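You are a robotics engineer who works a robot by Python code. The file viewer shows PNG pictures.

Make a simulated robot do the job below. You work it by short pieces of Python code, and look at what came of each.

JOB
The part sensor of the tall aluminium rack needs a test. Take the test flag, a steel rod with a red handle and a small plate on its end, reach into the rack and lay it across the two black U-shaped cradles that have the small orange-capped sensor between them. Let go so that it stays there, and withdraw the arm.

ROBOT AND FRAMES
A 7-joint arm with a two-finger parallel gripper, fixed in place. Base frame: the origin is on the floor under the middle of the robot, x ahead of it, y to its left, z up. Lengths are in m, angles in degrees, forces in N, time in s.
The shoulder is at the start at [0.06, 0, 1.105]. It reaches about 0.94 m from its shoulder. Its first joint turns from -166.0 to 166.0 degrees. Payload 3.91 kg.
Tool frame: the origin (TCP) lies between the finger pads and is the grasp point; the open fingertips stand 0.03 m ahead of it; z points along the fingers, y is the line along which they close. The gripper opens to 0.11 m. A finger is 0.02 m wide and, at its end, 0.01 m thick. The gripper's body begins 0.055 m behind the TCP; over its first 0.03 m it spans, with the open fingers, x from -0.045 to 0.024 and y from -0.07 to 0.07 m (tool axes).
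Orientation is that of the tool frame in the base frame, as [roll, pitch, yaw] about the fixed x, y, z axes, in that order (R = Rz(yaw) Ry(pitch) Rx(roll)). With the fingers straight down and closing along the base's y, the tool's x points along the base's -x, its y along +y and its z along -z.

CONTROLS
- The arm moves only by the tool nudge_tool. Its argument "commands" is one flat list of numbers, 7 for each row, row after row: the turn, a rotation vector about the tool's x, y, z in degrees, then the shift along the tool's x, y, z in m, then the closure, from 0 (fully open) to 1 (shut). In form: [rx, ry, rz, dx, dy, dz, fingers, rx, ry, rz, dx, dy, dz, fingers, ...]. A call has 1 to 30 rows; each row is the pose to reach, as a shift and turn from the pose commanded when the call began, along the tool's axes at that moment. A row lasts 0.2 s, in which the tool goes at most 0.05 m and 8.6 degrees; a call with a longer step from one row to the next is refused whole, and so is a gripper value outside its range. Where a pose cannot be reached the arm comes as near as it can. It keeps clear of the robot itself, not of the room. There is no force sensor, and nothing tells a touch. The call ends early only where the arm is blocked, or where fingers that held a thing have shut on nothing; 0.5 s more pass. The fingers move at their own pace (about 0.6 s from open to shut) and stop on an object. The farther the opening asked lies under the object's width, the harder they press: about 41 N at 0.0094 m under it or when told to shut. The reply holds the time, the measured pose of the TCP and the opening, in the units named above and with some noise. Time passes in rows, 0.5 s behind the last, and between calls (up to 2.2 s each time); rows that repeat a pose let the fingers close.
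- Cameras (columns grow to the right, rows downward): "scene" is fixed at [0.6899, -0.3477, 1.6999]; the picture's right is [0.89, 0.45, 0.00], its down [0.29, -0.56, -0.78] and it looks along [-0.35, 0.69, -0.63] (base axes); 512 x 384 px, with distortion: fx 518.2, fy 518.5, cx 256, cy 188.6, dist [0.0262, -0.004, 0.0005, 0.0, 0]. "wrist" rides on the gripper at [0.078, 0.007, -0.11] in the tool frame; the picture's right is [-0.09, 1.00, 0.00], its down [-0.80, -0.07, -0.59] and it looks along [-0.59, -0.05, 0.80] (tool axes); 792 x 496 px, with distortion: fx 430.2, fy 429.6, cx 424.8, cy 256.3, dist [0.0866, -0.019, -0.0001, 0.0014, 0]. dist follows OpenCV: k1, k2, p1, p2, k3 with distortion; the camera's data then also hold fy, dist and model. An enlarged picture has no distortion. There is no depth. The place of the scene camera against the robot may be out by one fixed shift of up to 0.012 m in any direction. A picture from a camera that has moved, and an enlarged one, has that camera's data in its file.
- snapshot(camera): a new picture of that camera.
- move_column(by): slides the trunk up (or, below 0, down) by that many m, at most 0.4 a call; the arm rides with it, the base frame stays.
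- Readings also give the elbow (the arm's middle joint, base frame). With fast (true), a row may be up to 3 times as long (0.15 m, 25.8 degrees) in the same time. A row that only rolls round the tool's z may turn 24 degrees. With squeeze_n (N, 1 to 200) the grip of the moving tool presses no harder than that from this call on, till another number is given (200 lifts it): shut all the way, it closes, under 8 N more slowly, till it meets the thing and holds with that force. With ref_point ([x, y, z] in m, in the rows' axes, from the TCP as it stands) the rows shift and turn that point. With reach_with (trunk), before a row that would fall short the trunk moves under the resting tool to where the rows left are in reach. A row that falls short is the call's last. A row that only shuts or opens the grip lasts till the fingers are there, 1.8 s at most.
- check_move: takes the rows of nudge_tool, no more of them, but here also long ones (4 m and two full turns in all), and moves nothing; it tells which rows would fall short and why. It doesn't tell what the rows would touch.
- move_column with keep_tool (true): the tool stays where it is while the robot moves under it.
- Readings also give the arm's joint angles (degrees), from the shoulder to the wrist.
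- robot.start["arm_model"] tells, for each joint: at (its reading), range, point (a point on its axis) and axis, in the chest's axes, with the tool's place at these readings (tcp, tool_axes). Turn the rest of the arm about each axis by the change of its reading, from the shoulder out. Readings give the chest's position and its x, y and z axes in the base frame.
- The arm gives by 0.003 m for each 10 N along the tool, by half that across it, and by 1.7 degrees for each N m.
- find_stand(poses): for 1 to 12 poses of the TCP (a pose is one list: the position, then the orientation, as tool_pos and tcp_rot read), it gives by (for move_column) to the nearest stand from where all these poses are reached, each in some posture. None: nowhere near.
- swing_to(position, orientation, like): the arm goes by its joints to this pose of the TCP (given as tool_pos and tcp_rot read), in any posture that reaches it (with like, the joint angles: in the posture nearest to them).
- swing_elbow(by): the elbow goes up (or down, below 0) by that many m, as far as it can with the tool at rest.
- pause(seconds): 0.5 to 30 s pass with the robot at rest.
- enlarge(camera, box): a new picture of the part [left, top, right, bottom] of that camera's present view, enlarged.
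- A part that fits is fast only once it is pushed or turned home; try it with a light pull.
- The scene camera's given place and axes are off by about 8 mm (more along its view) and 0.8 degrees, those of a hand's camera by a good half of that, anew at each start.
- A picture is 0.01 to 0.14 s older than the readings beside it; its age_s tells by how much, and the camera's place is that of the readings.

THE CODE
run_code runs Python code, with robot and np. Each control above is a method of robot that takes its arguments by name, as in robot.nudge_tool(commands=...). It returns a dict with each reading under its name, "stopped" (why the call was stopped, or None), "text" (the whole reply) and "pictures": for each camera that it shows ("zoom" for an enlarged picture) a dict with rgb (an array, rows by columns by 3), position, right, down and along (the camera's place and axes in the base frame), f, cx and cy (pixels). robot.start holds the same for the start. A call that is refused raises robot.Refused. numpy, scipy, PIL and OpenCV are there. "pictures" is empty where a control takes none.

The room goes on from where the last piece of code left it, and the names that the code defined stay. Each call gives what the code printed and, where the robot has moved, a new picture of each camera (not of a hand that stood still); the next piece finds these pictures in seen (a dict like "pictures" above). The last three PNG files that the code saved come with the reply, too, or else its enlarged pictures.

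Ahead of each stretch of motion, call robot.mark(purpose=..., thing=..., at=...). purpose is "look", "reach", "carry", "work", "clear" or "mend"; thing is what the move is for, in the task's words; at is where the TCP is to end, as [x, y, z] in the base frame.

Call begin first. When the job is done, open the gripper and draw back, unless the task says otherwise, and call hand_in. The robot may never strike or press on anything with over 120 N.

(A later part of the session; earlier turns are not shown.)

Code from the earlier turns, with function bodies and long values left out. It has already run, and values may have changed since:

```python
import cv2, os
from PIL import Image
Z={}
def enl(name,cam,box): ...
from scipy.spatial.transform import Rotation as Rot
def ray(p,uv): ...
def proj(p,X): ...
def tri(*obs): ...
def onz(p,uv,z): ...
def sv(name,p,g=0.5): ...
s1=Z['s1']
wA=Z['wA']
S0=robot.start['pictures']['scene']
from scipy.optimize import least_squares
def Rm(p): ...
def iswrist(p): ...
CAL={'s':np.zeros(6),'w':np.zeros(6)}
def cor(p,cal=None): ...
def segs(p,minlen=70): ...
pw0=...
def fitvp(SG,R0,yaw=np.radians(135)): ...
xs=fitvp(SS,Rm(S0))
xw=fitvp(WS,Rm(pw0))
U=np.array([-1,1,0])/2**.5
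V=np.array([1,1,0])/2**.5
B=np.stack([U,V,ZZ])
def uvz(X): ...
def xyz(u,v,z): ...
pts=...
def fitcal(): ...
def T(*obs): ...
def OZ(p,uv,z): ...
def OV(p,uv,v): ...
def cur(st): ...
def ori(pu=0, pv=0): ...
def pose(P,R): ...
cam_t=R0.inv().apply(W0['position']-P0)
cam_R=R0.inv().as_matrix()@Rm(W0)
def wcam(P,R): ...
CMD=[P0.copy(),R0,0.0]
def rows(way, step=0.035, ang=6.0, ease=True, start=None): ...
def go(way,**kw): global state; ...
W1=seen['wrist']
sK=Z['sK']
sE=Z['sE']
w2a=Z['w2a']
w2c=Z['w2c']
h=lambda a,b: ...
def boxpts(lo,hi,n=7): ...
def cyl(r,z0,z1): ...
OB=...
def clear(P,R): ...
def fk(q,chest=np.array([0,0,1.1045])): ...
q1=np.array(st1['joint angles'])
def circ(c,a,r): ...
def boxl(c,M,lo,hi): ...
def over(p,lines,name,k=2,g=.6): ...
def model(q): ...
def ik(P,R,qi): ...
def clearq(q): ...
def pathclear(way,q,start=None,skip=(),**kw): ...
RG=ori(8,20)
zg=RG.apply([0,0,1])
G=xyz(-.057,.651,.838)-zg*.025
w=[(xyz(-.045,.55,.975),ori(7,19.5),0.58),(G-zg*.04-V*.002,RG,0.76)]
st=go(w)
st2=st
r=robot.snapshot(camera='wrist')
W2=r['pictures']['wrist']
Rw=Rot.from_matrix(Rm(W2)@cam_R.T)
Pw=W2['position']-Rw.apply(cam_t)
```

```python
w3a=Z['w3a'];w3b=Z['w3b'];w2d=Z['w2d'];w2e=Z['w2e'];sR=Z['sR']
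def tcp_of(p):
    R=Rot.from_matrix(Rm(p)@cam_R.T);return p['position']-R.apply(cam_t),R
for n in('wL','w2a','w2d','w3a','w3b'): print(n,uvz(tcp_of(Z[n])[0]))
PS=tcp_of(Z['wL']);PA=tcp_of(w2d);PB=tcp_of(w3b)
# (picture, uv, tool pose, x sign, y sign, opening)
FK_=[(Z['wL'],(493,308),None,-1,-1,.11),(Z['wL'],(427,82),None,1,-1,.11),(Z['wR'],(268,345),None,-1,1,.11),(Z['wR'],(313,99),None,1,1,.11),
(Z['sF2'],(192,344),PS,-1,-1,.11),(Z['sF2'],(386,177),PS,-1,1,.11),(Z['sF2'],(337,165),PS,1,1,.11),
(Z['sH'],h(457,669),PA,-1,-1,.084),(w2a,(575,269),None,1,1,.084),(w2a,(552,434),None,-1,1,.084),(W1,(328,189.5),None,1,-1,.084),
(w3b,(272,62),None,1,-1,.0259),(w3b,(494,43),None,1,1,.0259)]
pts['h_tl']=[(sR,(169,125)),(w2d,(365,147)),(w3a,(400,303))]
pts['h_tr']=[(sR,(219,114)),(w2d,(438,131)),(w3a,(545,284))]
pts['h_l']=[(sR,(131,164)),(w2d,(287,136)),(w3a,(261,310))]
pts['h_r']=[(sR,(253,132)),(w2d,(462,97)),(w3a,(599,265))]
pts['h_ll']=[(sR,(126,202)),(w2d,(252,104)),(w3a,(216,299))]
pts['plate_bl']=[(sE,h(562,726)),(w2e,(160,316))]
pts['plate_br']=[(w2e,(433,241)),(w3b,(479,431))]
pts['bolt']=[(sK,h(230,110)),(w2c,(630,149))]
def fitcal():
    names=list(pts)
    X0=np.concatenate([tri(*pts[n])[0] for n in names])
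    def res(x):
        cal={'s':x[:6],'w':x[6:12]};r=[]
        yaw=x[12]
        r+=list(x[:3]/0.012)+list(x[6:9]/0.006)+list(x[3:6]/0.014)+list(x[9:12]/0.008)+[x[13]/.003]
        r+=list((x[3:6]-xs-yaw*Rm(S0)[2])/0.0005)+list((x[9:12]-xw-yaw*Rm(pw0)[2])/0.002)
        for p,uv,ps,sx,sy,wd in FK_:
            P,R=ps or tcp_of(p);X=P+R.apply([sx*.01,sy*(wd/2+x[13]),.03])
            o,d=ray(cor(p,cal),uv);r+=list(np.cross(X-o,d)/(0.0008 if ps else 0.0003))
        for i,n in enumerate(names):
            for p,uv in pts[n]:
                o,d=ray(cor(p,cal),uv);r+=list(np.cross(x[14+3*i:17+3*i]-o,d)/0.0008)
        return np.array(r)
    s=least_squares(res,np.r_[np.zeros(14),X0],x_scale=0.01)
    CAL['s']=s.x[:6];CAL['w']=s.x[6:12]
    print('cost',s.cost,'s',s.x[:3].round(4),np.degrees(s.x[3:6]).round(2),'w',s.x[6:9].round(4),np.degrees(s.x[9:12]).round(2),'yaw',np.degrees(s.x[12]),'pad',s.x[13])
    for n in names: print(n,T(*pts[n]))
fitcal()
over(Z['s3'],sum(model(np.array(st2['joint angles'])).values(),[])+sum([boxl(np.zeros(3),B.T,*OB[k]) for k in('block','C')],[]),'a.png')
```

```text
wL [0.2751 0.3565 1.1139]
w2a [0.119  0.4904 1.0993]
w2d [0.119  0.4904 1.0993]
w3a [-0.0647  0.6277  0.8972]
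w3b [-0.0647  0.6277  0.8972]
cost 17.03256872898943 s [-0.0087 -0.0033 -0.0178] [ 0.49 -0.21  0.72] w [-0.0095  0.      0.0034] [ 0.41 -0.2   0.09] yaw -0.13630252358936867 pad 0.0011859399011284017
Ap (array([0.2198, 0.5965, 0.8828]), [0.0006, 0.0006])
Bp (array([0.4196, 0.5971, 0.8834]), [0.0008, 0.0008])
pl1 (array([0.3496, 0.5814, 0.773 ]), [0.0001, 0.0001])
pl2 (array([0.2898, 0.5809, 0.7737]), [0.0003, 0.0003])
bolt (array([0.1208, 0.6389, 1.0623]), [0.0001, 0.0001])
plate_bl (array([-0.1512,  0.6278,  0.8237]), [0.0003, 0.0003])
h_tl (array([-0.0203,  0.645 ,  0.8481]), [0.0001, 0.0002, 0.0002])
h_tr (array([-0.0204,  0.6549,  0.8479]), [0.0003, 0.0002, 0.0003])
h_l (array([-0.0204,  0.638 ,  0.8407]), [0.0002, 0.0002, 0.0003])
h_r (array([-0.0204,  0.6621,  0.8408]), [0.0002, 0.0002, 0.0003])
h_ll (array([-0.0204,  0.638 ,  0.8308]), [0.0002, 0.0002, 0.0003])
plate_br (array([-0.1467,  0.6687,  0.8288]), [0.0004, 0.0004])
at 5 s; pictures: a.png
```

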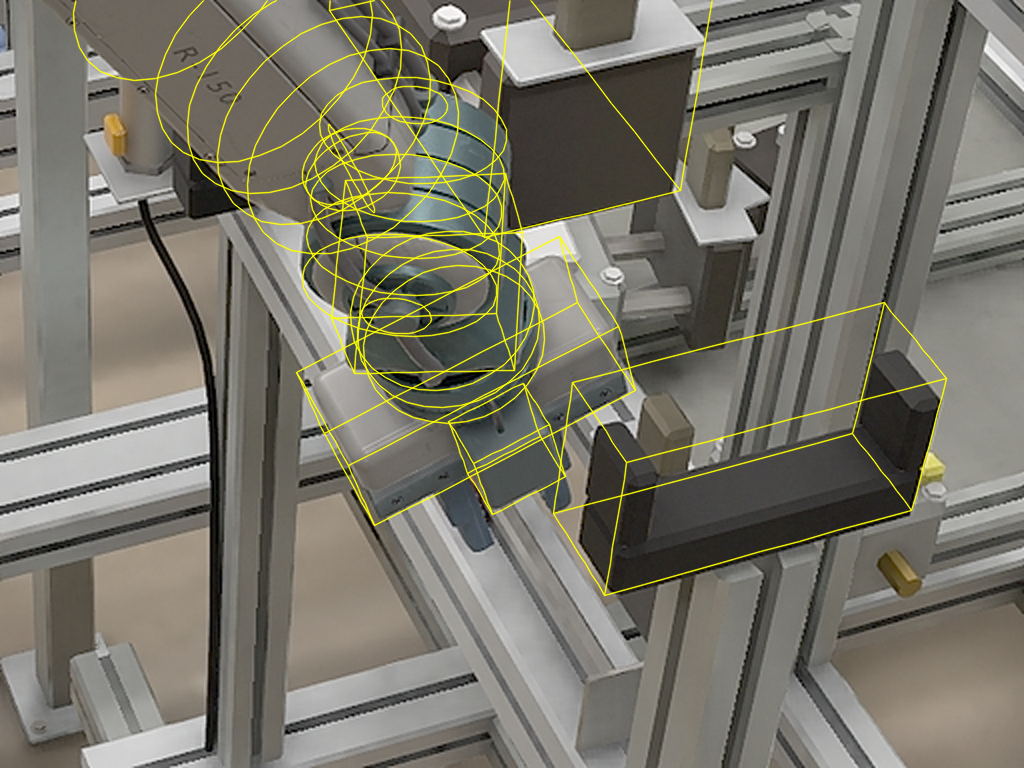

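```python
print(OZ(w3b,(383.5,130),.836),OZ(w3a,(410,330),.836),OZ(w2e,(338,315),.836))
off=tcp_of(w3b)[0]-CMD[0]
G=xyz(-.057,.650,.836)-zg*.0258
def corners(P,R,wd): return np.array([uvz(P+R.apply([sx*.01,sy*(wd/2+t),.03])) for sy in(-1,1) for t in(0,.011) for sx in(-1,1)])
print(corners(G-zg*.0012,RG,.019)[:,2].min(),corners(G,RG,.011)[:,2].min())
OB['rail'][1][2]=.824
Pc,Rc,_=CMD
def row(P,R,g): return [float(a) for a in list(np.degrees((CMD[1].inv()*R).as_rotvec()))+list(CMD[1].inv().apply(P-CMD[0]))+[g]]
Gc=G-off
cm=row(Pc+(Gc-Pc)*.3,RG,.8)+row(Pc+(Gc-Pc)*.65,RG,.82)+row(Pc+(Gc-Pc)*.87,RG,.82)+row(Gc-zg*.0012,RG,.82)+row(Gc,RG,1)+row(Gc,RG,1)
print(clearq(ik(G,RG,np.array(st2['joint angles'])))[:4])
robot.mark(purpose='reach',thing='test flag',at=[float(a) for a in G])
st=robot.nudge_tool(commands=cm);CMD[:]=[Gc,RG,1.0];st3=st
print(st['text'],uvz(st['tool_pos']),uvz(G))
```

```text
[-0.076   0.6499  0.836 ] [-0.0232  0.65    0.836 ] [-0.1488  0.6499  0.836 ]
0.8249 0.8251
[(0.016, 'block', 'cam'), (0.037, 'C', 'drum'), (0.044, 'plate', 'box'), (0.049, 'post', 'box')]
time: 6.4
tool_pos: [0.4962, 0.4098, 0.8675]
tcp_rot: [160.0, -7.5, 137.5]
grip_width: 0.0104
joint angles: [-36.8, 48.4, 4.3, 98.6, 25.5, 15.7, 59.3]
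elbow: [0.3039, 0.189, 1.3305]
joints allow a turn about the tool's z of: [150.0, -310.0]
trunk travel left (down, up): [-0.55, 0.06]
chest position: [-0.0003, -0.0009, 1.1054]
chest axes: [[1.0, 0.0001, 0.0006], [-0.0001, 1.0, 0.0004], [-0.0006, -0.0004, 1.0]] [-0.0611  0.6406  0.8675] [-0.0606  0.6413  0.86  ]
at 6 s; pictures: scene, wrist
```

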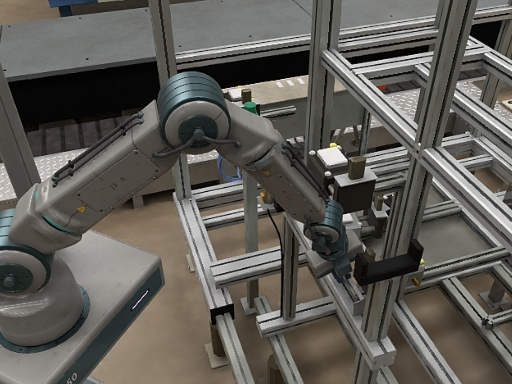

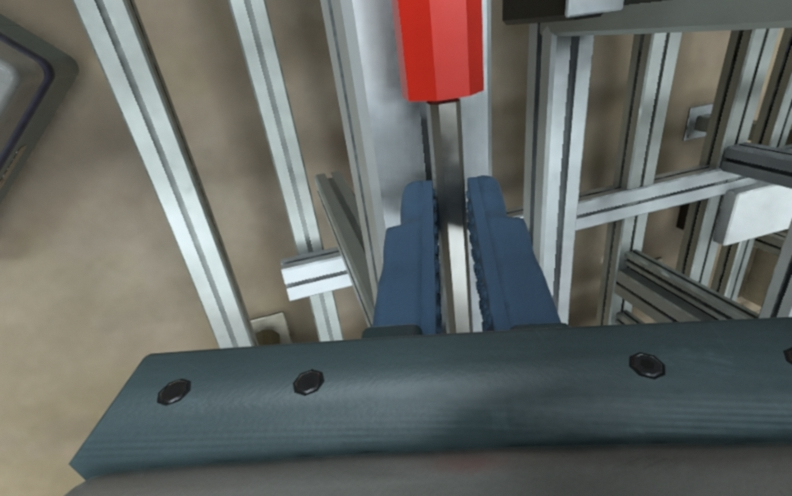

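```python
enl('w4a','wrist',[370,45,510,135]);enl('w4b','wrist',[375,160,535,340]);enl('s4','scene',[312,245,372,300])
print(uvz(tcp_of(Z['w4a'])[0]),tcp_of(Z['w4a'])[1].as_euler('xyz',degrees=True),RG.as_euler('xyz',degrees=True))
print(clearq(np.array(st3['joint angles']))[:4], uvz(fk(np.array(st3['joint angles']))[0]))
```

```text
w4a (498, 792, 3) {'f': 2453.2, 'cx': 310.8, 'cy': 1183.7}
w4b (498, 792, 3) {'f': 1194.2, 'cx': 313.0, 'cy': 266.2}
s4 (384, 512, 3) {'f': 3623.0, 'cx': -344.4, 'cy': -393.2}
[-0.0615  0.6403  0.8659] [160.00389196  -7.58343068 137.51506245] [159.81923849  -7.51466415 137.75196369]
[(0.013, 'block', 'cam'), (0.037, 'C', 'drum'), (0.047, 'plate', 'box'), (0.049, 'post', 'box')] [-0.061   0.6405  0.8655]
at 6 s; pictures: 080_zoom.png, 081_zoom.png, 082_zoom.png
```

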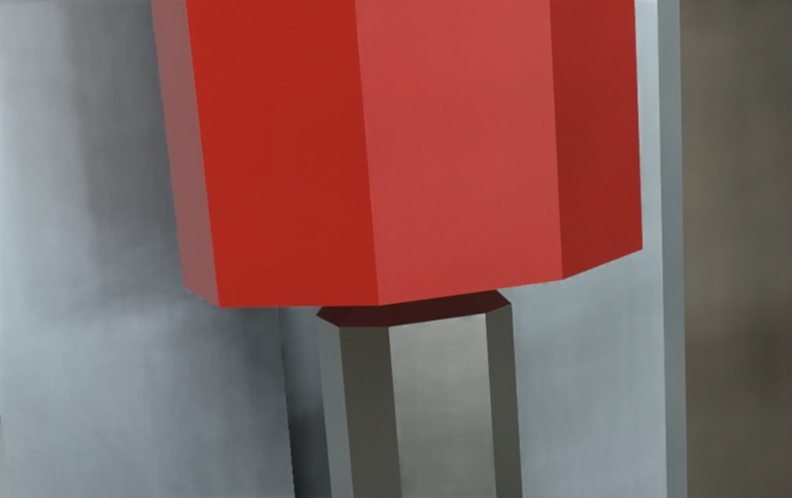

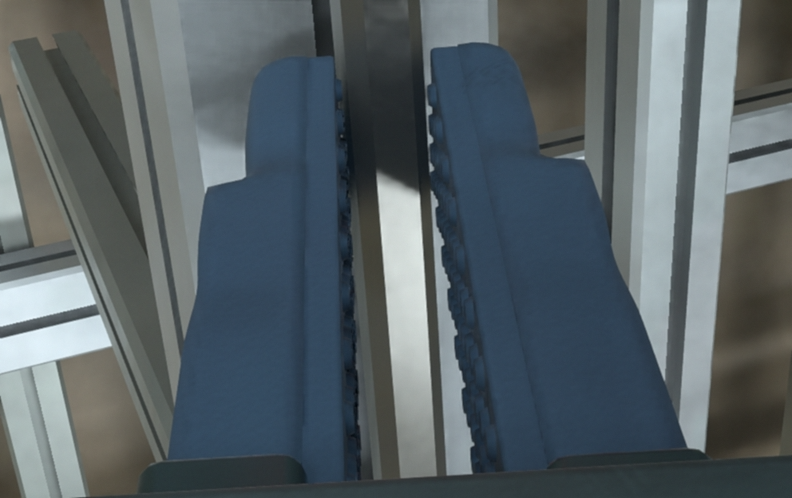

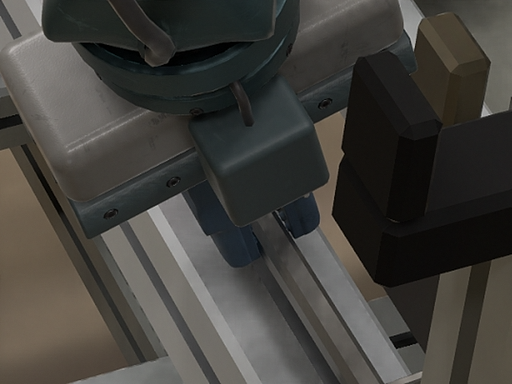

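```python
robot.mark(purpose='mend',thing='test flag',at=[float(a) for a in G])
st=robot.nudge_tool(commands=row(Gc-zg*.0008,RG,.84));CMD[:]=[Gc-zg*.0008,RG,.84]
print(st['text'],uvz(st['tool_pos']))
if st['tool_pos'][2]<0.8625:
    st=robot.nudge_tool(commands=row(CMD[0],RG,1));CMD[2]=1.0
    print(st['text'],uvz(st['tool_pos']))
```

```text
time: 7.4
tool_pos: [0.4963, 0.4104, 0.8632]
tcp_rot: [160.1, -7.6, 137.6]
grip_width: 0.0176
joint angles: [-36.8, 48.8, 4.3, 98.4, 25.5, 15.6, 59.2]
elbow: [0.307, 0.1858, 1.3247]
joints allow a turn about the tool's z of: [150.0, -310.0]
trunk travel left (down, up): [-0.55, 0.06]
chest position: [-0.0, 0.0006, 1.1047]
chest axes: [[1.0, -0.0001, 0.0002], [0.0001, 1.0, 0.0], [-0.0002, 0.0, 1.0]] [-0.0607  0.6411  0.8632]
at 7 s; pictures: scene, wrist
```

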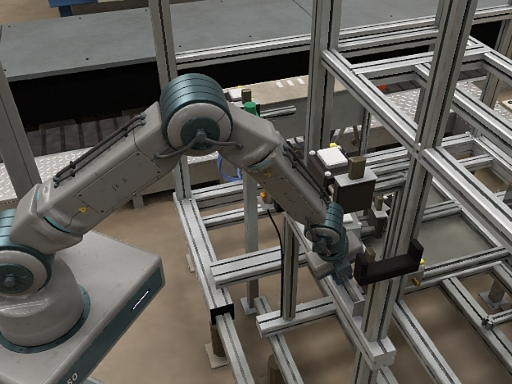

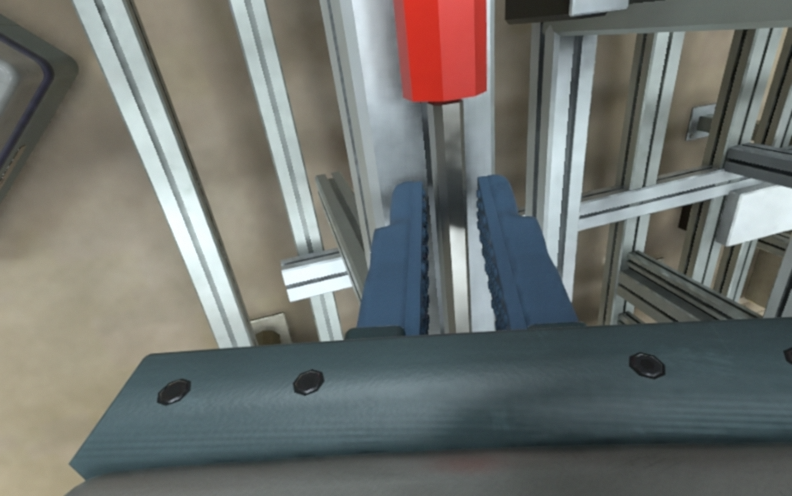

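```python
enl('w5a','wrist',[370,45,510,135]);enl('w5b','wrist',[375,160,535,260]);enl('s5','scene',[325,262,365,292])
Pn,Rn=tcp_of(Z['w5a']);print(uvz(Pn),uvz(CMD[0]));print(corners(Pn,Rn,.0176))
print(proj(cor(Z['w5a']),[xyz(-.0203,.645,.8481),xyz(-.0204,.6549,.8479),xyz(-.0204,.638,.8407),xyz(-.0204,.6621,.8408),xyz(-.0204,.638,.8308)]))
```

```text
w5a (498, 792, 3) {'f': 2453.2, 'cx': 310.8, 'cy': 1183.7}
w5b (498, 792, 3) {'f': 2139.8, 'cx': 247.4, 'cy': 478.5}
s5 (384, 512, 3) {'f': 6652.2, 'cx': -884.6, 'cy': -940.2}
[-0.0615  0.6412  0.8617] [-0.062   0.6402  0.862 ]
[[-0.0672  0.6434  0.8295]
 [-0.0474  0.6426  0.8321]
 [-0.0671  0.6331  0.8257]
 [-0.0473  0.6322  0.8284]
 [-0.0672  0.66    0.8354]
 [-0.0474  0.6591  0.838 ]
 [-0.0673  0.6703  0.8391]
 [-0.0475  0.6695  0.8418]]
[[407.9922195  320.3096717 ]
 [583.65304996 294.93818465]
 [235.20786844 324.23811065]
 [649.16274514 262.53499397]
 [183.19690365 302.91139771]]
at 7 s; pictures: 085_zoom.png, 086_zoom.png, 087_zoom.png
```

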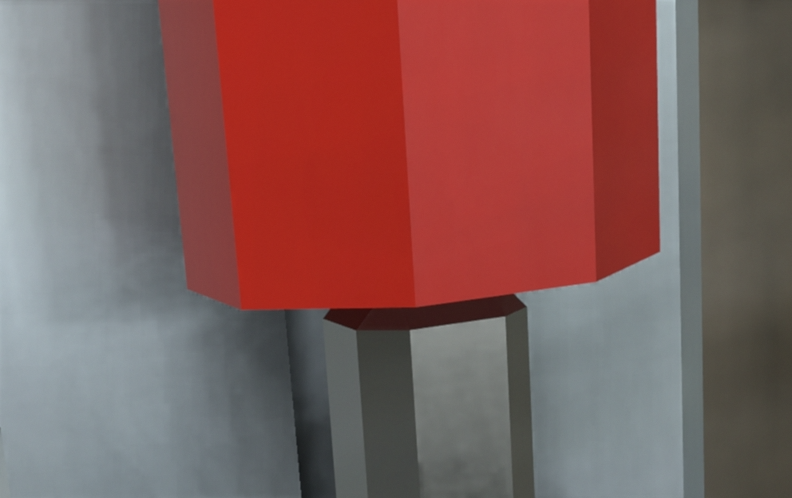

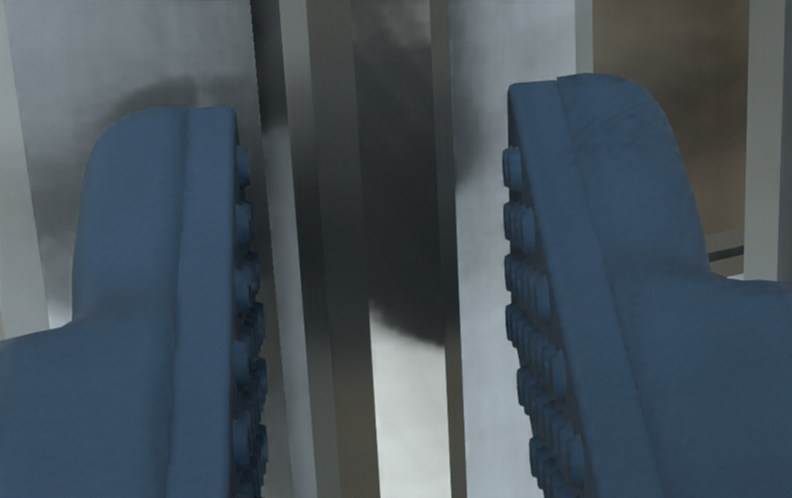

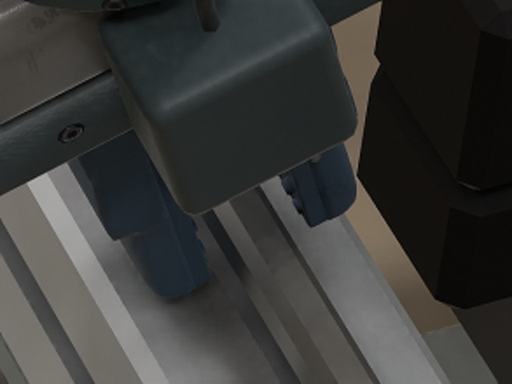

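```python
Pg=CMD[0]+zg*.0024
robot.mark(purpose='reach',thing='test flag',at=[float(a) for a in Pg])
st=robot.nudge_tool(commands=row(Pg,RG,.84)+row(Pg,RG,.872)+row(Pg,RG,.872)+row(Pg,RG,1));CMD[:]=[Pg,RG,1.0];st4=st
print(st['text'],uvz(st['tool_pos']))
```

```text
time: 8.2
tool_pos: [0.4963, 0.4109, 0.8628]
tcp_rot: [159.6, -7.3, 137.7]
grip_width: 0.0097
joint angles: [-36.6, 48.7, 4.6, 98.6, 25.6, 14.8, 58.9]
elbow: [0.3088, 0.1903, 1.3268]
joints allow a turn about the tool's z of: [150.0, -310.0]
trunk travel left (down, up): [-0.55, 0.06]
chest position: [-0.0008, -0.0007, 1.1053]
chest axes: [[1.0, 0.0, 0.0007], [0.0, 1.0, 0.0004], [-0.0007, -0.0004, 1.0]] [-0.0604  0.6415  0.8628]
at 8 s; pictures: scene, wrist
```

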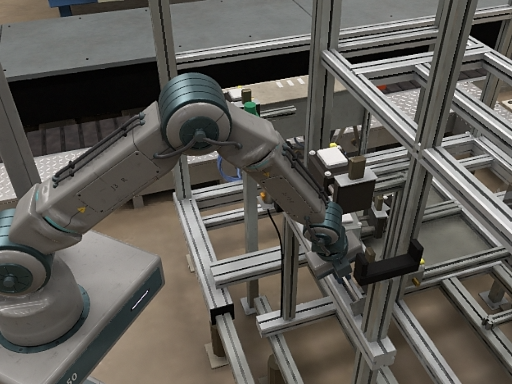

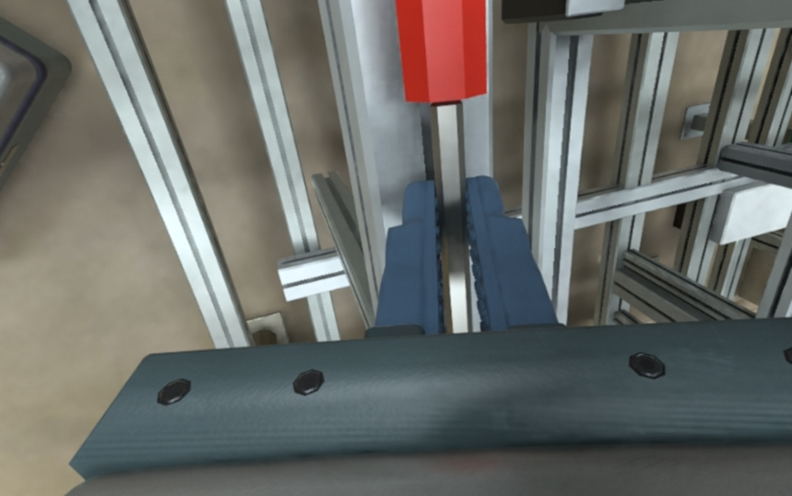

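```python
enl('w6a','wrist',[370,45,510,135]);enl('w6b','wrist',[375,160,535,340]);enl('s6','scene',[322,262,382,322])
Pn,Rn=tcp_of(Z['w6a']);print(uvz(Pn),uvz(CMD[0]))
```

```text
w6a (498, 792, 3) {'f': 2453.2, 'cx': 310.8, 'cy': 1183.7}
w6b (498, 792, 3) {'f': 1194.2, 'cx': 313.0, 'cy': 266.2}
s6 (384, 512, 3) {'f': 3326.1, 'cx': -358.9, 'cy': -469.6}
[-0.0613  0.6402  0.8622] [-0.0617  0.6411  0.8598]
at 8 s; pictures: 090_zoom.png, 091_zoom.png, 092_zoom.png
```

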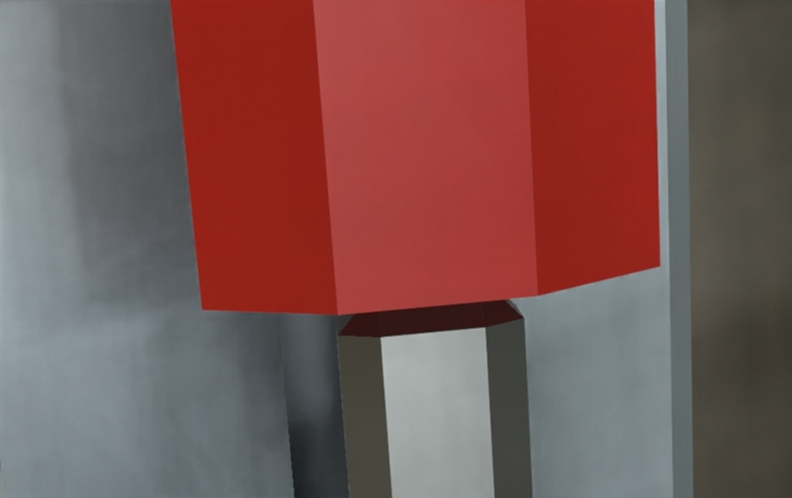

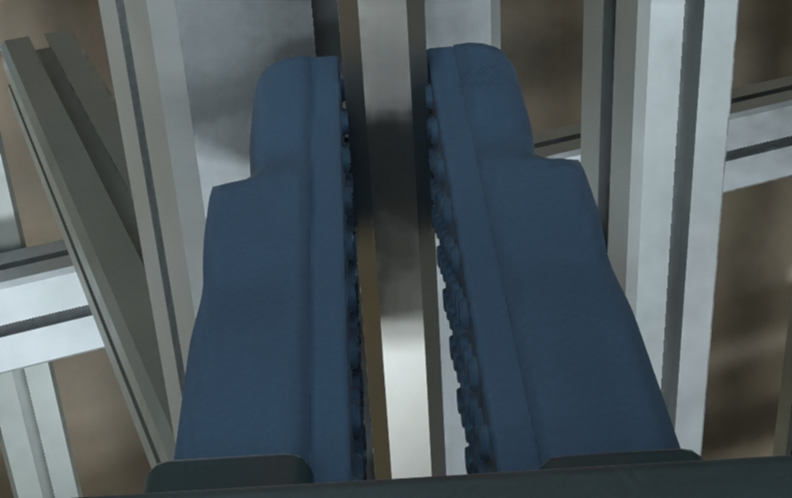

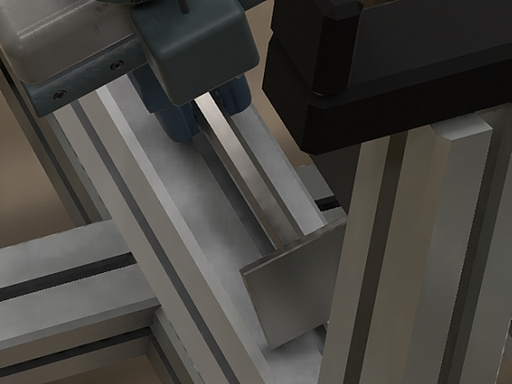

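```python
a_=.012;b_=a_*np.tan(np.pi/8)
print('plate top',OV(sE,h(584,579),.6277),OV(sE,h(565,733),.6277),'far top',OV(w2e,(588,421),.6725),'handle end',OZ(w2a,(394,75),.848),OZ(w2a,(430,70),.848),OZ(s1,(140,36),.848))
def fitflag(obs,lines=(),x0=None):
    def res(x):
        R=Rot.from_rotvec(x[3:]);r=[]
        for p,uv,X in obs:
            o,d=ray(cor(p),uv);W=B.T@(x[:3]+R.apply(X));r+=list(np.cross(W-o,d)/(0.0001 if iswrist(p) else .0007))
        for p,uv,X in lines:
            o,d=ray(cor(p),uv);W=B.T@(x[:3]+R.apply(X));n=np.cross(d,B.T@R.apply([1,0,0]));r.append((W-o)@n/np.linalg.norm(n)/(0.0001 if iswrist(p) else .0007))
        return np.array(r)
    s=least_squares(res,x0 if x0 is not None else [-.02,.65,.836,0,0,0],x_scale=.01);print('cost',round(s.cost,2),s.x[:3].round(4),np.degrees(s.x[3:]).round(1));return s.x
w6a=Z['w6a'];s6=Z['s6']
x=fitflag([(w6a,(202,309),[0,-a_,b_]),(w6a,(338,315),[0,-b_,a_]),(w6a,(538,295),[0,b_,a_]),(w6a,(660,266),[0,a_,b_]),
(s6,(241,274),[-.131,-.0225,.038]),(s6,(272,349),[-.131,-.0225,-.012])])
Rf=Rot.from_matrix(B.T)*Rot.from_rotvec(x[3:]) if np.linalg.det(B)>0 else None
print(np.linalg.det(B))
for s in(0.11,0,-.027,-.047,-.131):
    W=B.T@(x[:3]+Rot.from_rotvec(x[3:]).apply([s,0,0]));print(s,uvz(W),Rn.inv().apply(W-Pn).round(4))
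sA=Z['sA'];sB=Z['sB']
print('A bottom front',OZ(sA,h(340,571),.824),OZ(sA,h(828,461),.824),OZ(sA,h(580,521),.824))
print('B bottom front',OZ(sB,h(295,592),.824),OZ(sB,h(738,505),.824),OZ(sB,h(510,552),.824))
def OU(p,uv,u):
    o,d=ray(cor(p),uv);return uvz(o+d*(u-o@U)/(d@U))
for z in(.845,.848,.851):
    print(z,'A top front/back',OZ(sA,h(580,432),z),OZ(sA,h(560,363),z),'B',OZ(sB,h(520,462),z),OZ(sB,h(500,410),z))
print('A bolts',T((wA,(226,108)),(sA,h(289,428))))
print('roller',OV(sB,h(408,287),.65),OV(sB,h(321,290),.63),'cap',OV(sA,h(228,203),.605),OU(sA,h(228,203),.32))
```

```text
plate top [-0.1509  0.6277  0.8671] [-0.153   0.6277  0.824 ] far top [-0.1519  0.6725  0.8671] handle end [0.0897 0.6447 0.848 ] [0.0894 0.6551 0.848 ] [0.0894 0.6447 0.848 ]
cost 7.19 [-0.0192  0.6487  0.8397] [19.5 -0.8 -0.5]
-0.9999999999999999
0.11 [0.0907 0.6475 0.841 ] [ 0.1477 -0.0008  0.0426]
0 [-0.0192  0.6487  0.8397] [0.0385 0.0001 0.0295]
-0.027 [-0.0462  0.649   0.8394] [0.0117 0.0003 0.0263]
-0.047 [-0.0662  0.6492  0.8392] [-0.0082  0.0005  0.0239]
-0.131 [-0.1502  0.6501  0.8382] [-0.0916  0.0011  0.0138]
A bottom front [0.2087 0.5947 0.824 ] [0.2081 0.7094 0.824 ] [0.2072 0.65   0.824 ]
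B bottom front [0.4092 0.5955 0.824 ] [0.4075 0.7093 0.824 ] [0.4075 0.6499 0.824 ]
0.845 A top front/back [0.2123 0.6512 0.845 ] [0.2358 0.656  0.845 ] B [0.4144 0.6547 0.845 ] [0.4367 0.6576 0.845 ]
0.848 A top front/back [0.209  0.6498 0.848 ] [0.2324 0.6545 0.848 ] B [0.4104 0.6532 0.848 ] [0.4327 0.6561 0.848 ]
0.851 A top front/back [0.2057 0.6483 0.851 ] [0.229 0.653 0.851] B [0.4064 0.6518 0.851 ] [0.4286 0.6546 0.851 ]
A bolts (array([0.2336, 0.5924, 0.8464]), [0.001, 0.001])
roller [0.4837 0.65   0.8532] [0.4923 0.63   0.8514] cap [0.3113 0.605  0.8474] [0.32   0.6081 0.8402]
at 8 s; pictures: none, as the robot has not moved
```

```python
q4=np.array(st4['joint angles'])
w=[(CMD[0]-zg*.028+U*.004-V*.003,RG,1.0)]
pathclear(w,q4,step=.015)
robot.mark(purpose='carry',thing='test flag',at=[float(a) for a in xyz(.288,.651,.88)])
st=go(w,step=.015);st5=st
enl('w7a','wrist',[370,45,510,135]);enl('s7','scene',[315,250,385,320])
```

```text
[-0.0616  0.6379  0.8663] [(0.016, 'block', 'cam'), (0.037, 'C', 'drum')]
[-0.0616  0.6317  0.8793] [(0.021, 'block', 'cam'), (0.039, 'C', 'drum')]
[-0.0616  0.6286  0.8858] [(0.022, 'block', 'hous'), (0.04, 'C', 'drum')]
time: 9.2
tool_pos: [0.4887, 0.4023, 0.8858]
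tcp_rot: [159.6, -7.3, 137.5]
grip_width: 0.0104
joint angles: [-36.7, 44.8, 4.3, 101.7, 25.6, 15.7, 59.3]
elbow: [0.2951, 0.1801, 1.3484]
joints allow a turn about the tool's z of: [150.0, -310.0]
trunk travel left (down, up): [-0.55, 0.06]
chest position: [-0.0005, 0.0002, 1.105]
chest axes: [[1.0, 0.0, -0.0001], [0.0, 1.0, -0.0002], [0.0001, 0.0002, 1.0]]
uvz [-0.0611  0.63    0.8858] err [ 0.0007  0.0014 -0.    ] 0.41 stopped None
w7a (498, 792, 3) {'f': 2453.2, 'cx': 310.8, 'cy': 1183.7}
s7 (384, 512, 3) {'f': 2851.0, 'cx': -260.1, 'cy': -336.9}
at 10 s; pictures: scene, wrist, 094_zoom.png, 095_zoom.png
```

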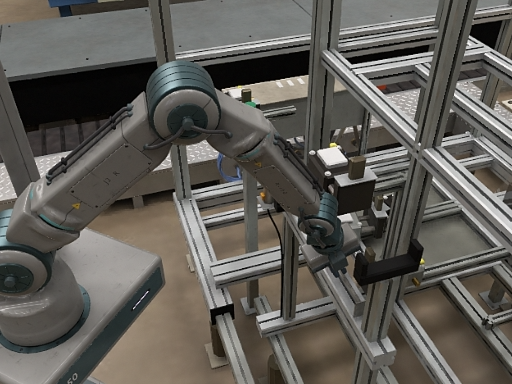

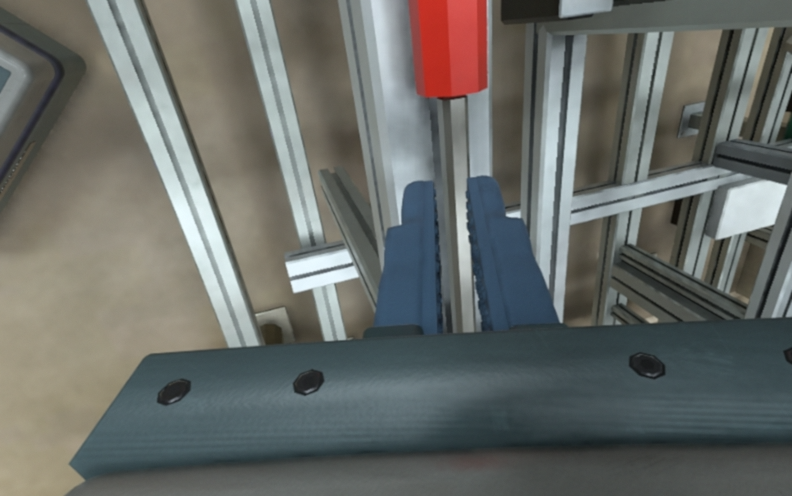

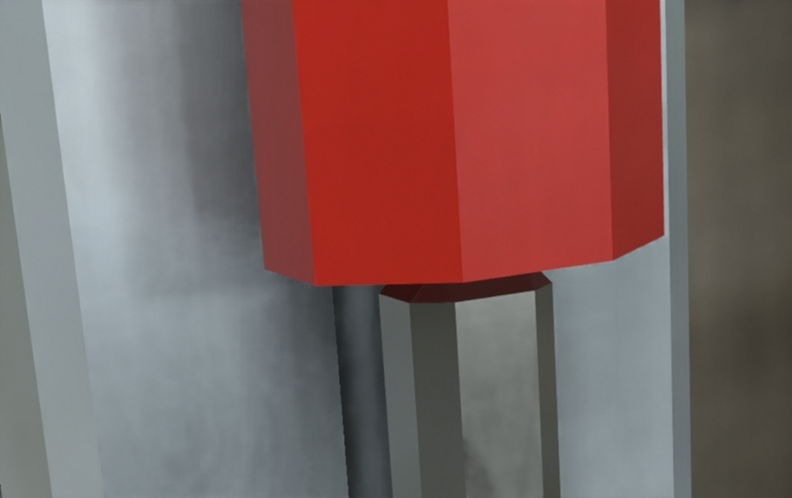

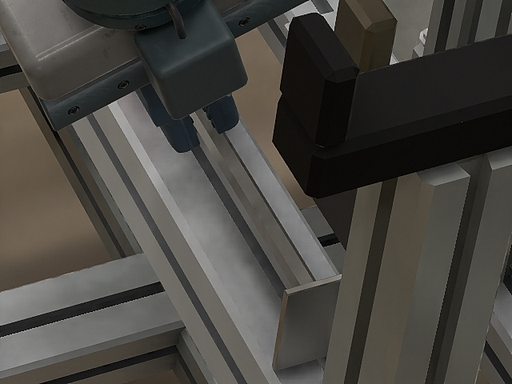

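```python
enl('w7b','wrist',[375,160,535,340]);enl('s7b','scene',[325,255,365,285]);enl('w7c','wrist',[370,45,510,135])
w7a=Z['w7a'];s7=Z['s7']
x=fitflag([(w7a,(315,286),[0,-a_,b_]),(w7a,(463,283),[0,-b_,a_]),(w7a,(613,260),[0,b_,a_]),(w7a,(664,236),[0,a_,b_]),(w7a,(264,269),[0,-a_,-b_]),
(s7,(287,294),[-.1325,-.0225,.031]),(s7,(277,371),[-.1325,-.0225,-.012])])
x6=fitflag([(w6a,(202,309),[0,-a_,b_]),(w6a,(338,315),[0,-b_,a_]),(w6a,(538,295),[0,b_,a_]),(w6a,(660,266),[0,a_,b_]),
(s6,(243,276),[-.1325,-.0225,.031]),(s6,(272,349),[-.1325,-.0225,-.012])])
for xx,p in((x,w7a),(x6,w6a)):
  Pn,Rn=tcp_of(p)
  for s in(0.11,0,-.027,-.047,-.131):
    W=B.T@(xx[:3]+Rot.from_rotvec(xx[3:]).apply([s,0,0]));print(s,uvz(W),Rn.inv().apply(W-Pn).round(4))
print(rows([(CMD[0]+.01,RG,1.0)],step=.015)[6::7])
```

```text
w7b (498, 792, 3) {'f': 1194.2, 'cx': 313.0, 'cy': 266.2}
s7b (384, 512, 3) {'f': 6634.0, 'cx': -881.5, 'cy': -847.6}
w7c (498, 792, 3) {'f': 2453.2, 'cx': 310.8, 'cy': 1183.7}
cost 7.57 [-0.0209  0.6512  0.8376] [ 0.  -0.7 -0.1]
cost 2.43 [-0.0194  0.6485  0.8401] [19.1  0.9 -0.2]
0.11 [0.0891 0.6511 0.8389] [0.1405 0.0029 0.0717]
0 [-0.0209  0.6512  0.8376] [0.0313 0.0031 0.0581]
-0.027 [-0.0479  0.6513  0.8372] [0.0045 0.0031 0.0547]
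-0.047 [-0.0679  0.6513  0.837 ] [-0.0153  0.0031  0.0523]
-0.131 [-0.1519  0.6514  0.836 ] [-0.0987  0.0032  0.0419]
0.11 [0.0906 0.6484 0.8384] [ 0.1471 -0.0008  0.0454]
0 [-0.0194  0.6485  0.8401] [0.0383 0.0001 0.029 ]
-0.027 [-0.0464  0.6485  0.8406] [0.0116 0.0003 0.025 ]
-0.047 [-0.0664  0.6485  0.8409] [-0.0081  0.0004  0.022 ]
-0.131 [-0.1504  0.6486  0.8422] [-0.0912  0.0011  0.0095]
[1.0, 1.0, 1.0]
at 10 s; pictures: 097_zoom.png, 098_zoom.png, 099_zoom.png
```

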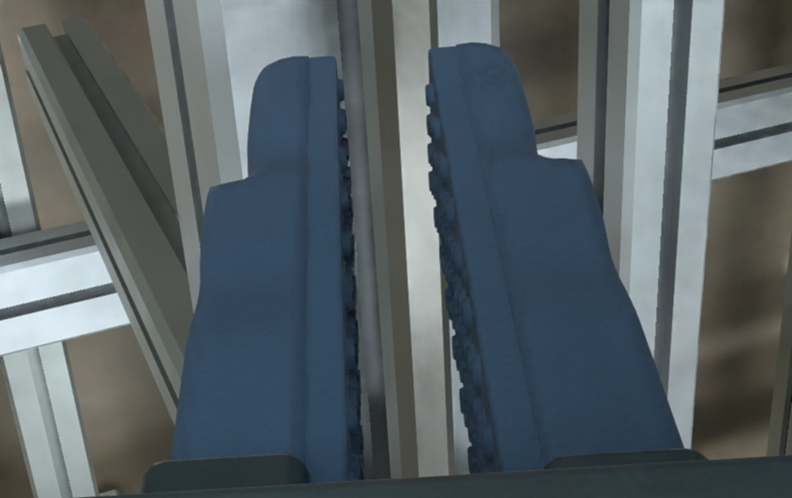

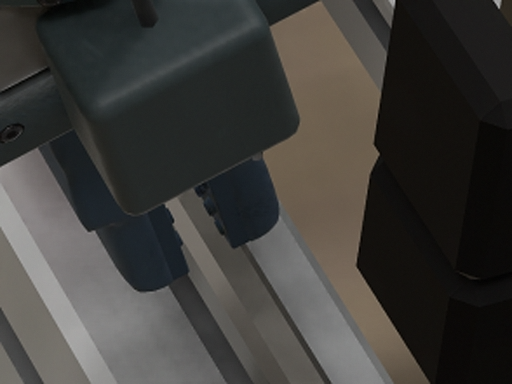

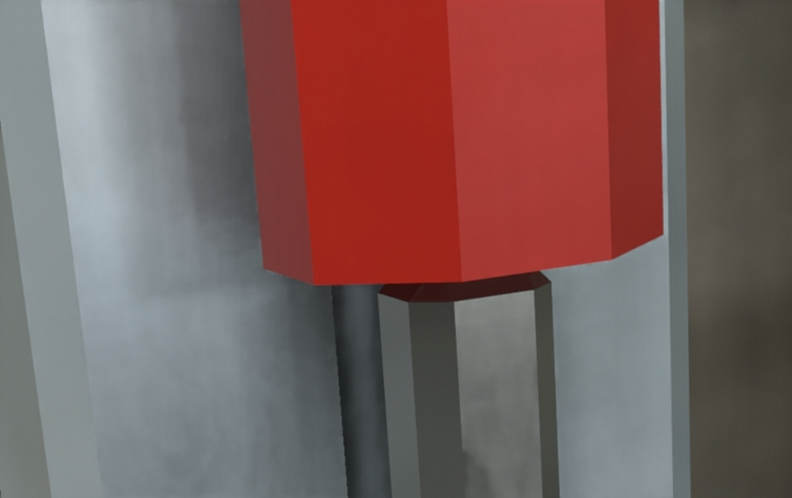

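```python
def shift(a,b,box):
    g=lambda p:cv2.resize(cv2.cvtColor(p['rgb'],cv2.COLOR_RGB2HSV)[...,1].astype(np.float32),None,fx=4,fy=4,interpolation=cv2.INTER_CUBIC)
    A,Bm=g(a),g(b);l,t,r,bt=[4*v for v in box]
    m=cv2.matchTemplate(Bm[t-24:bt+24,l-48:r+48],A[t:bt,l:r],cv2.TM_CCOEFF_NORMED);_,mx,_,loc=cv2.minMaxLoc(m);return (loc[0]-48)/4,(loc[1]-24)/4,round(mx,2)
for n in('w4b','w6b'):
    print(n,[shift(Z['w7b'],Z[n],bx) for bx in([235,40,325,120],[440,30,530,110],[160,300,260,440],[580,220,680,420])])
print(open('printed.txt').read()[-300:])
print([a for a in dir(robot) if not a.startswith('_')])
```

```text
w4b [(-2.25, -0.5, 1.0), (2.0, -0.25, 1.0), (-3.25, 2.25, 0.99), (4.0, 2.75, 1.0)]
w6b [(2.0, -1.0, 1.0), (-2.25, 0.0, 1.0), (3.0, 1.5, 0.99), (-1.25, 5.75, 0.99)]

['Refused', 'start']
at 10 s; pictures: none, as the robot has not moved
```

```python
robot.mark(purpose='mend',thing='test flag',at=[float(a) for a in CMD[0]])
st=robot.nudge_tool(commands=[0,0,0,0,0,0,1])
print(st['text'],st['stopped'])
```

```text
time: 10.0
tool_pos: [0.4883, 0.4026, 0.886]
tcp_rot: [159.7, -7.4, 137.7]
grip_width: 0.0
joint angles: [-36.8, 44.8, 4.3, 101.8, 25.6, 15.7, 59.3]
elbow: [0.2935, 0.1772, 1.3475]
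joints allow a turn about the tool's z of: [150.0, -310.0]
trunk travel left (down, up): [-0.55, 0.06]
chest position: [-0.0005, 0.0003, 1.105]
chest axes: [[1.0, 0.0, -0.0001], [0.0, 1.0, -0.0002], [0.0001, 0.0002, 1.0]]
stopped in row 1: the held thing left the tool; the commanded pose is now the measured one stopped in row 1: the held thing left the tool; the commanded pose is now the measured one
at 10 s; pictures: scene, wrist
```

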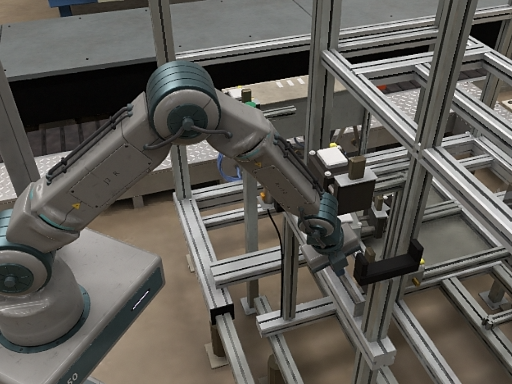

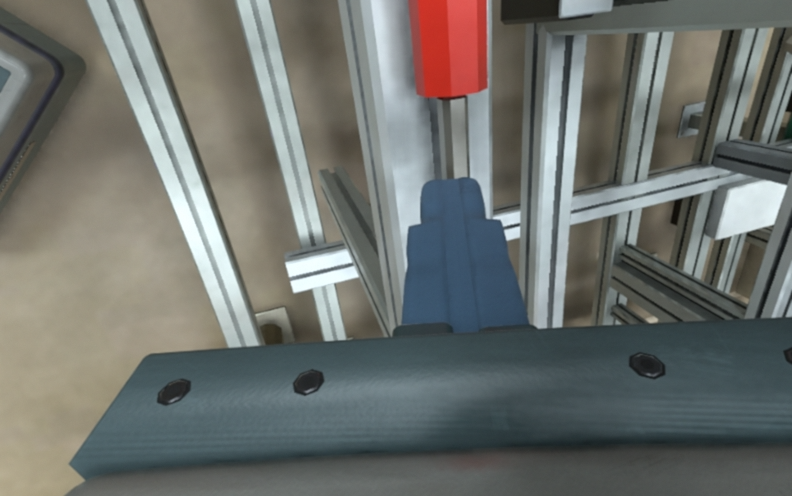

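```python
Pm,Rmm=cur(st);Pc2,Rc2=tcp_of(seen['wrist']);print(uvz(Pm),uvz(Pc2))
CMD[:]=[(Pm+Pc2)/2,Rmm,1.0]
Pg=xyz(-.0605,.6422,.8598);Pc=CMD[0]
cm=row(Pc+(Pg-Pc)*.3,RG,.81)+row(Pc+(Pg-Pc)*.7,RG,.81)+row(Pc+(Pg-Pc)*.94,RG,.81)+row(Pg,RG,.84)+row(Pg,RG,.872)+row(Pg,RG,.872)+row(Pg,RG,1)
robot.mark(purpose='mend',thing='test flag',at=[float(a) for a in Pg])
st=robot.nudge_tool(commands=cm);CMD[:]=[Pg,RG,1.0];st6=st
print(st['text'],uvz(st['tool_pos']))
enl('w8a','wrist',[370,45,510,135]);enl('w8b','wrist',[375,160,535,340]);enl('s8','scene',[322,262,382,322])
print(uvz(tcp_of(Z['w8a'])[0]),[shift(Z['w7b'],Z['w8b'],bx) for bx in([235,40,325,120],[440,30,530,110])])
```

```text
[-0.0606  0.63    0.886 ] [-0.0599  0.6299  0.8865]
time: 11.8
tool_pos: [0.4963, 0.412, 0.8635]
tcp_rot: [159.8, -7.2, 137.7]
grip_width: 0.0095
joint angles: [-37.1, 48.8, 4.2, 98.4, 25.7, 15.2, 59.1]
elbow: [0.3048, 0.1917, 1.3284]
joints allow a turn about the tool's z of: [150.0, -310.0]
trunk travel left (down, up): [-0.55, 0.06]
chest position: [0.0001, 0.0005, 1.1036]
chest axes: [[1.0, 0.0, 0.0007], [0.0, 1.0, 0.0004], [-0.0007, -0.0004, 1.0]] [-0.0596  0.6423  0.8635]
w8a (498, 792, 3) {'f': 2453.2, 'cx': 310.8, 'cy': 1183.7}
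w8b (498, 792, 3) {'f': 1194.2, 'cx': 313.0, 'cy': 266.2}
s8 (384, 512, 3) {'f': 3326.1, 'cx': -358.9, 'cy': -469.6}
[-0.0604  0.6403  0.8624] [(2.5, -1.0, 1.0), (-2.75, 0.0, 1.0)]
at 12 s; pictures: scene, wrist, 103_zoom.png, 104_zoom.png, 105_zoom.png
```

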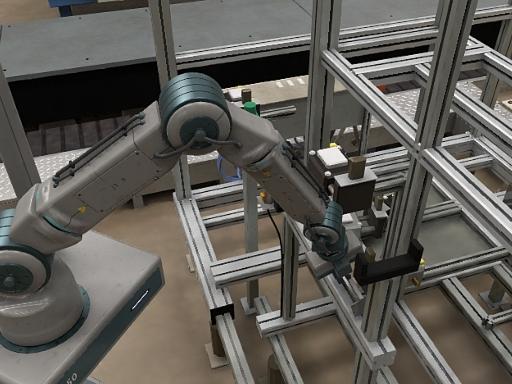

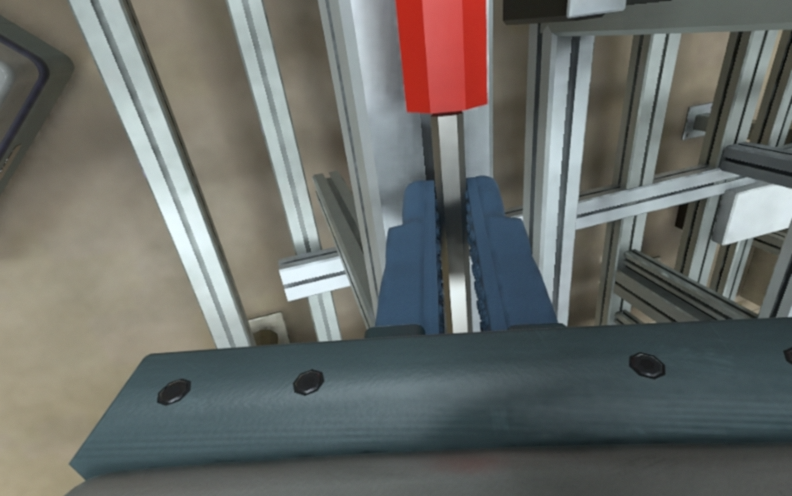

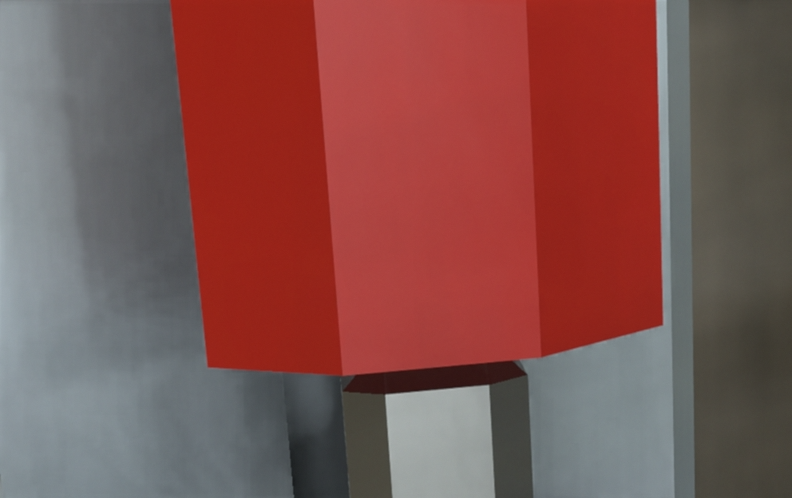

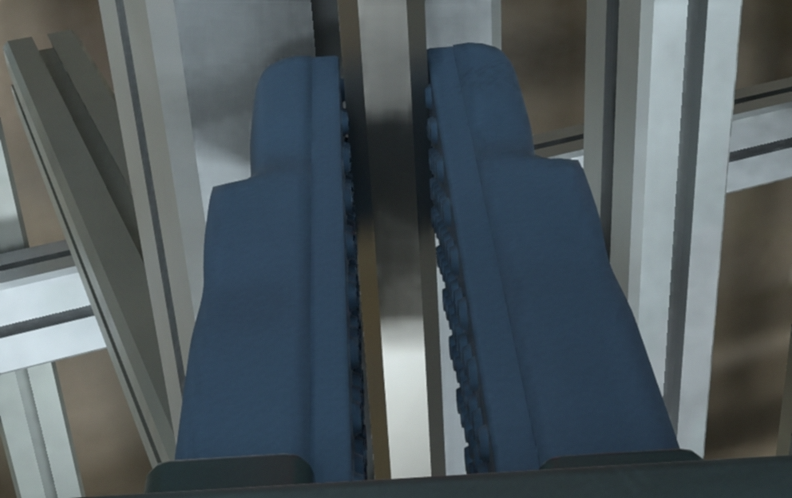

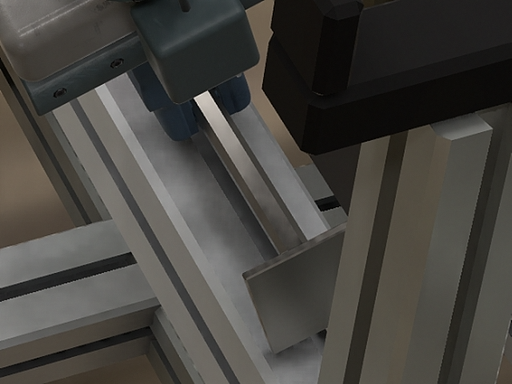

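```python
w=[(CMD[0]-zg*.02+U*.003,RG,1.0)]
robot.mark(purpose='carry',thing='test flag',at=[float(a) for a in xyz(.288,.651,.88)])
st=go(w,step=.011);st7=st
enl('w9a','wrist',[370,45,510,135]);enl('w9b','wrist',[375,160,535,340]);enl('s9','scene',[318,255,378,315])
print(uvz(tcp_of(Z['w9a'])[0]),[shift(Z['w7b'],Z['w9b'],bx) for bx in([235,40,325,120],[440,30,530,110])])
```

```text
time: 12.9
tool_pos: [0.4909, 0.4085, 0.8784]
tcp_rot: [159.8, -7.4, 137.6]
grip_width: 0.0095
joint angles: [-37.1, 46.3, 4.0, 100.3, 25.8, 15.8, 59.4]
elbow: [0.2976, 0.1831, 1.3386]
joints allow a turn about the tool's z of: [150.0, -310.0]
trunk travel left (down, up): [-0.55, 0.06]
chest position: [0.001, 0.001, 1.1045]
chest axes: [[1.0, 0.0, -0.0003], [0.0, 1.0, -0.0003], [0.0003, 0.0003, 1.0]]
uvz [-0.0583  0.636   0.8784] err [-0.001   0.0018 -0.    ] 0.19 stopped None
w9a (498, 792, 3) {'f': 2453.2, 'cx': 310.8, 'cy': 1183.7}
w9b (498, 792, 3) {'f': 1194.2, 'cx': 313.0, 'cy': 266.2}
s9 (384, 512, 3) {'f': 3326.1, 'cx': -333.5, 'cy': -425.0}
[-0.0591  0.6347  0.8787] [(2.75, -0.25, 1.0), (-3.0, 0.25, 0.99)]
at 13 s; pictures: scene, wrist, 108_zoom.png, 109_zoom.png, 110_zoom.png
```

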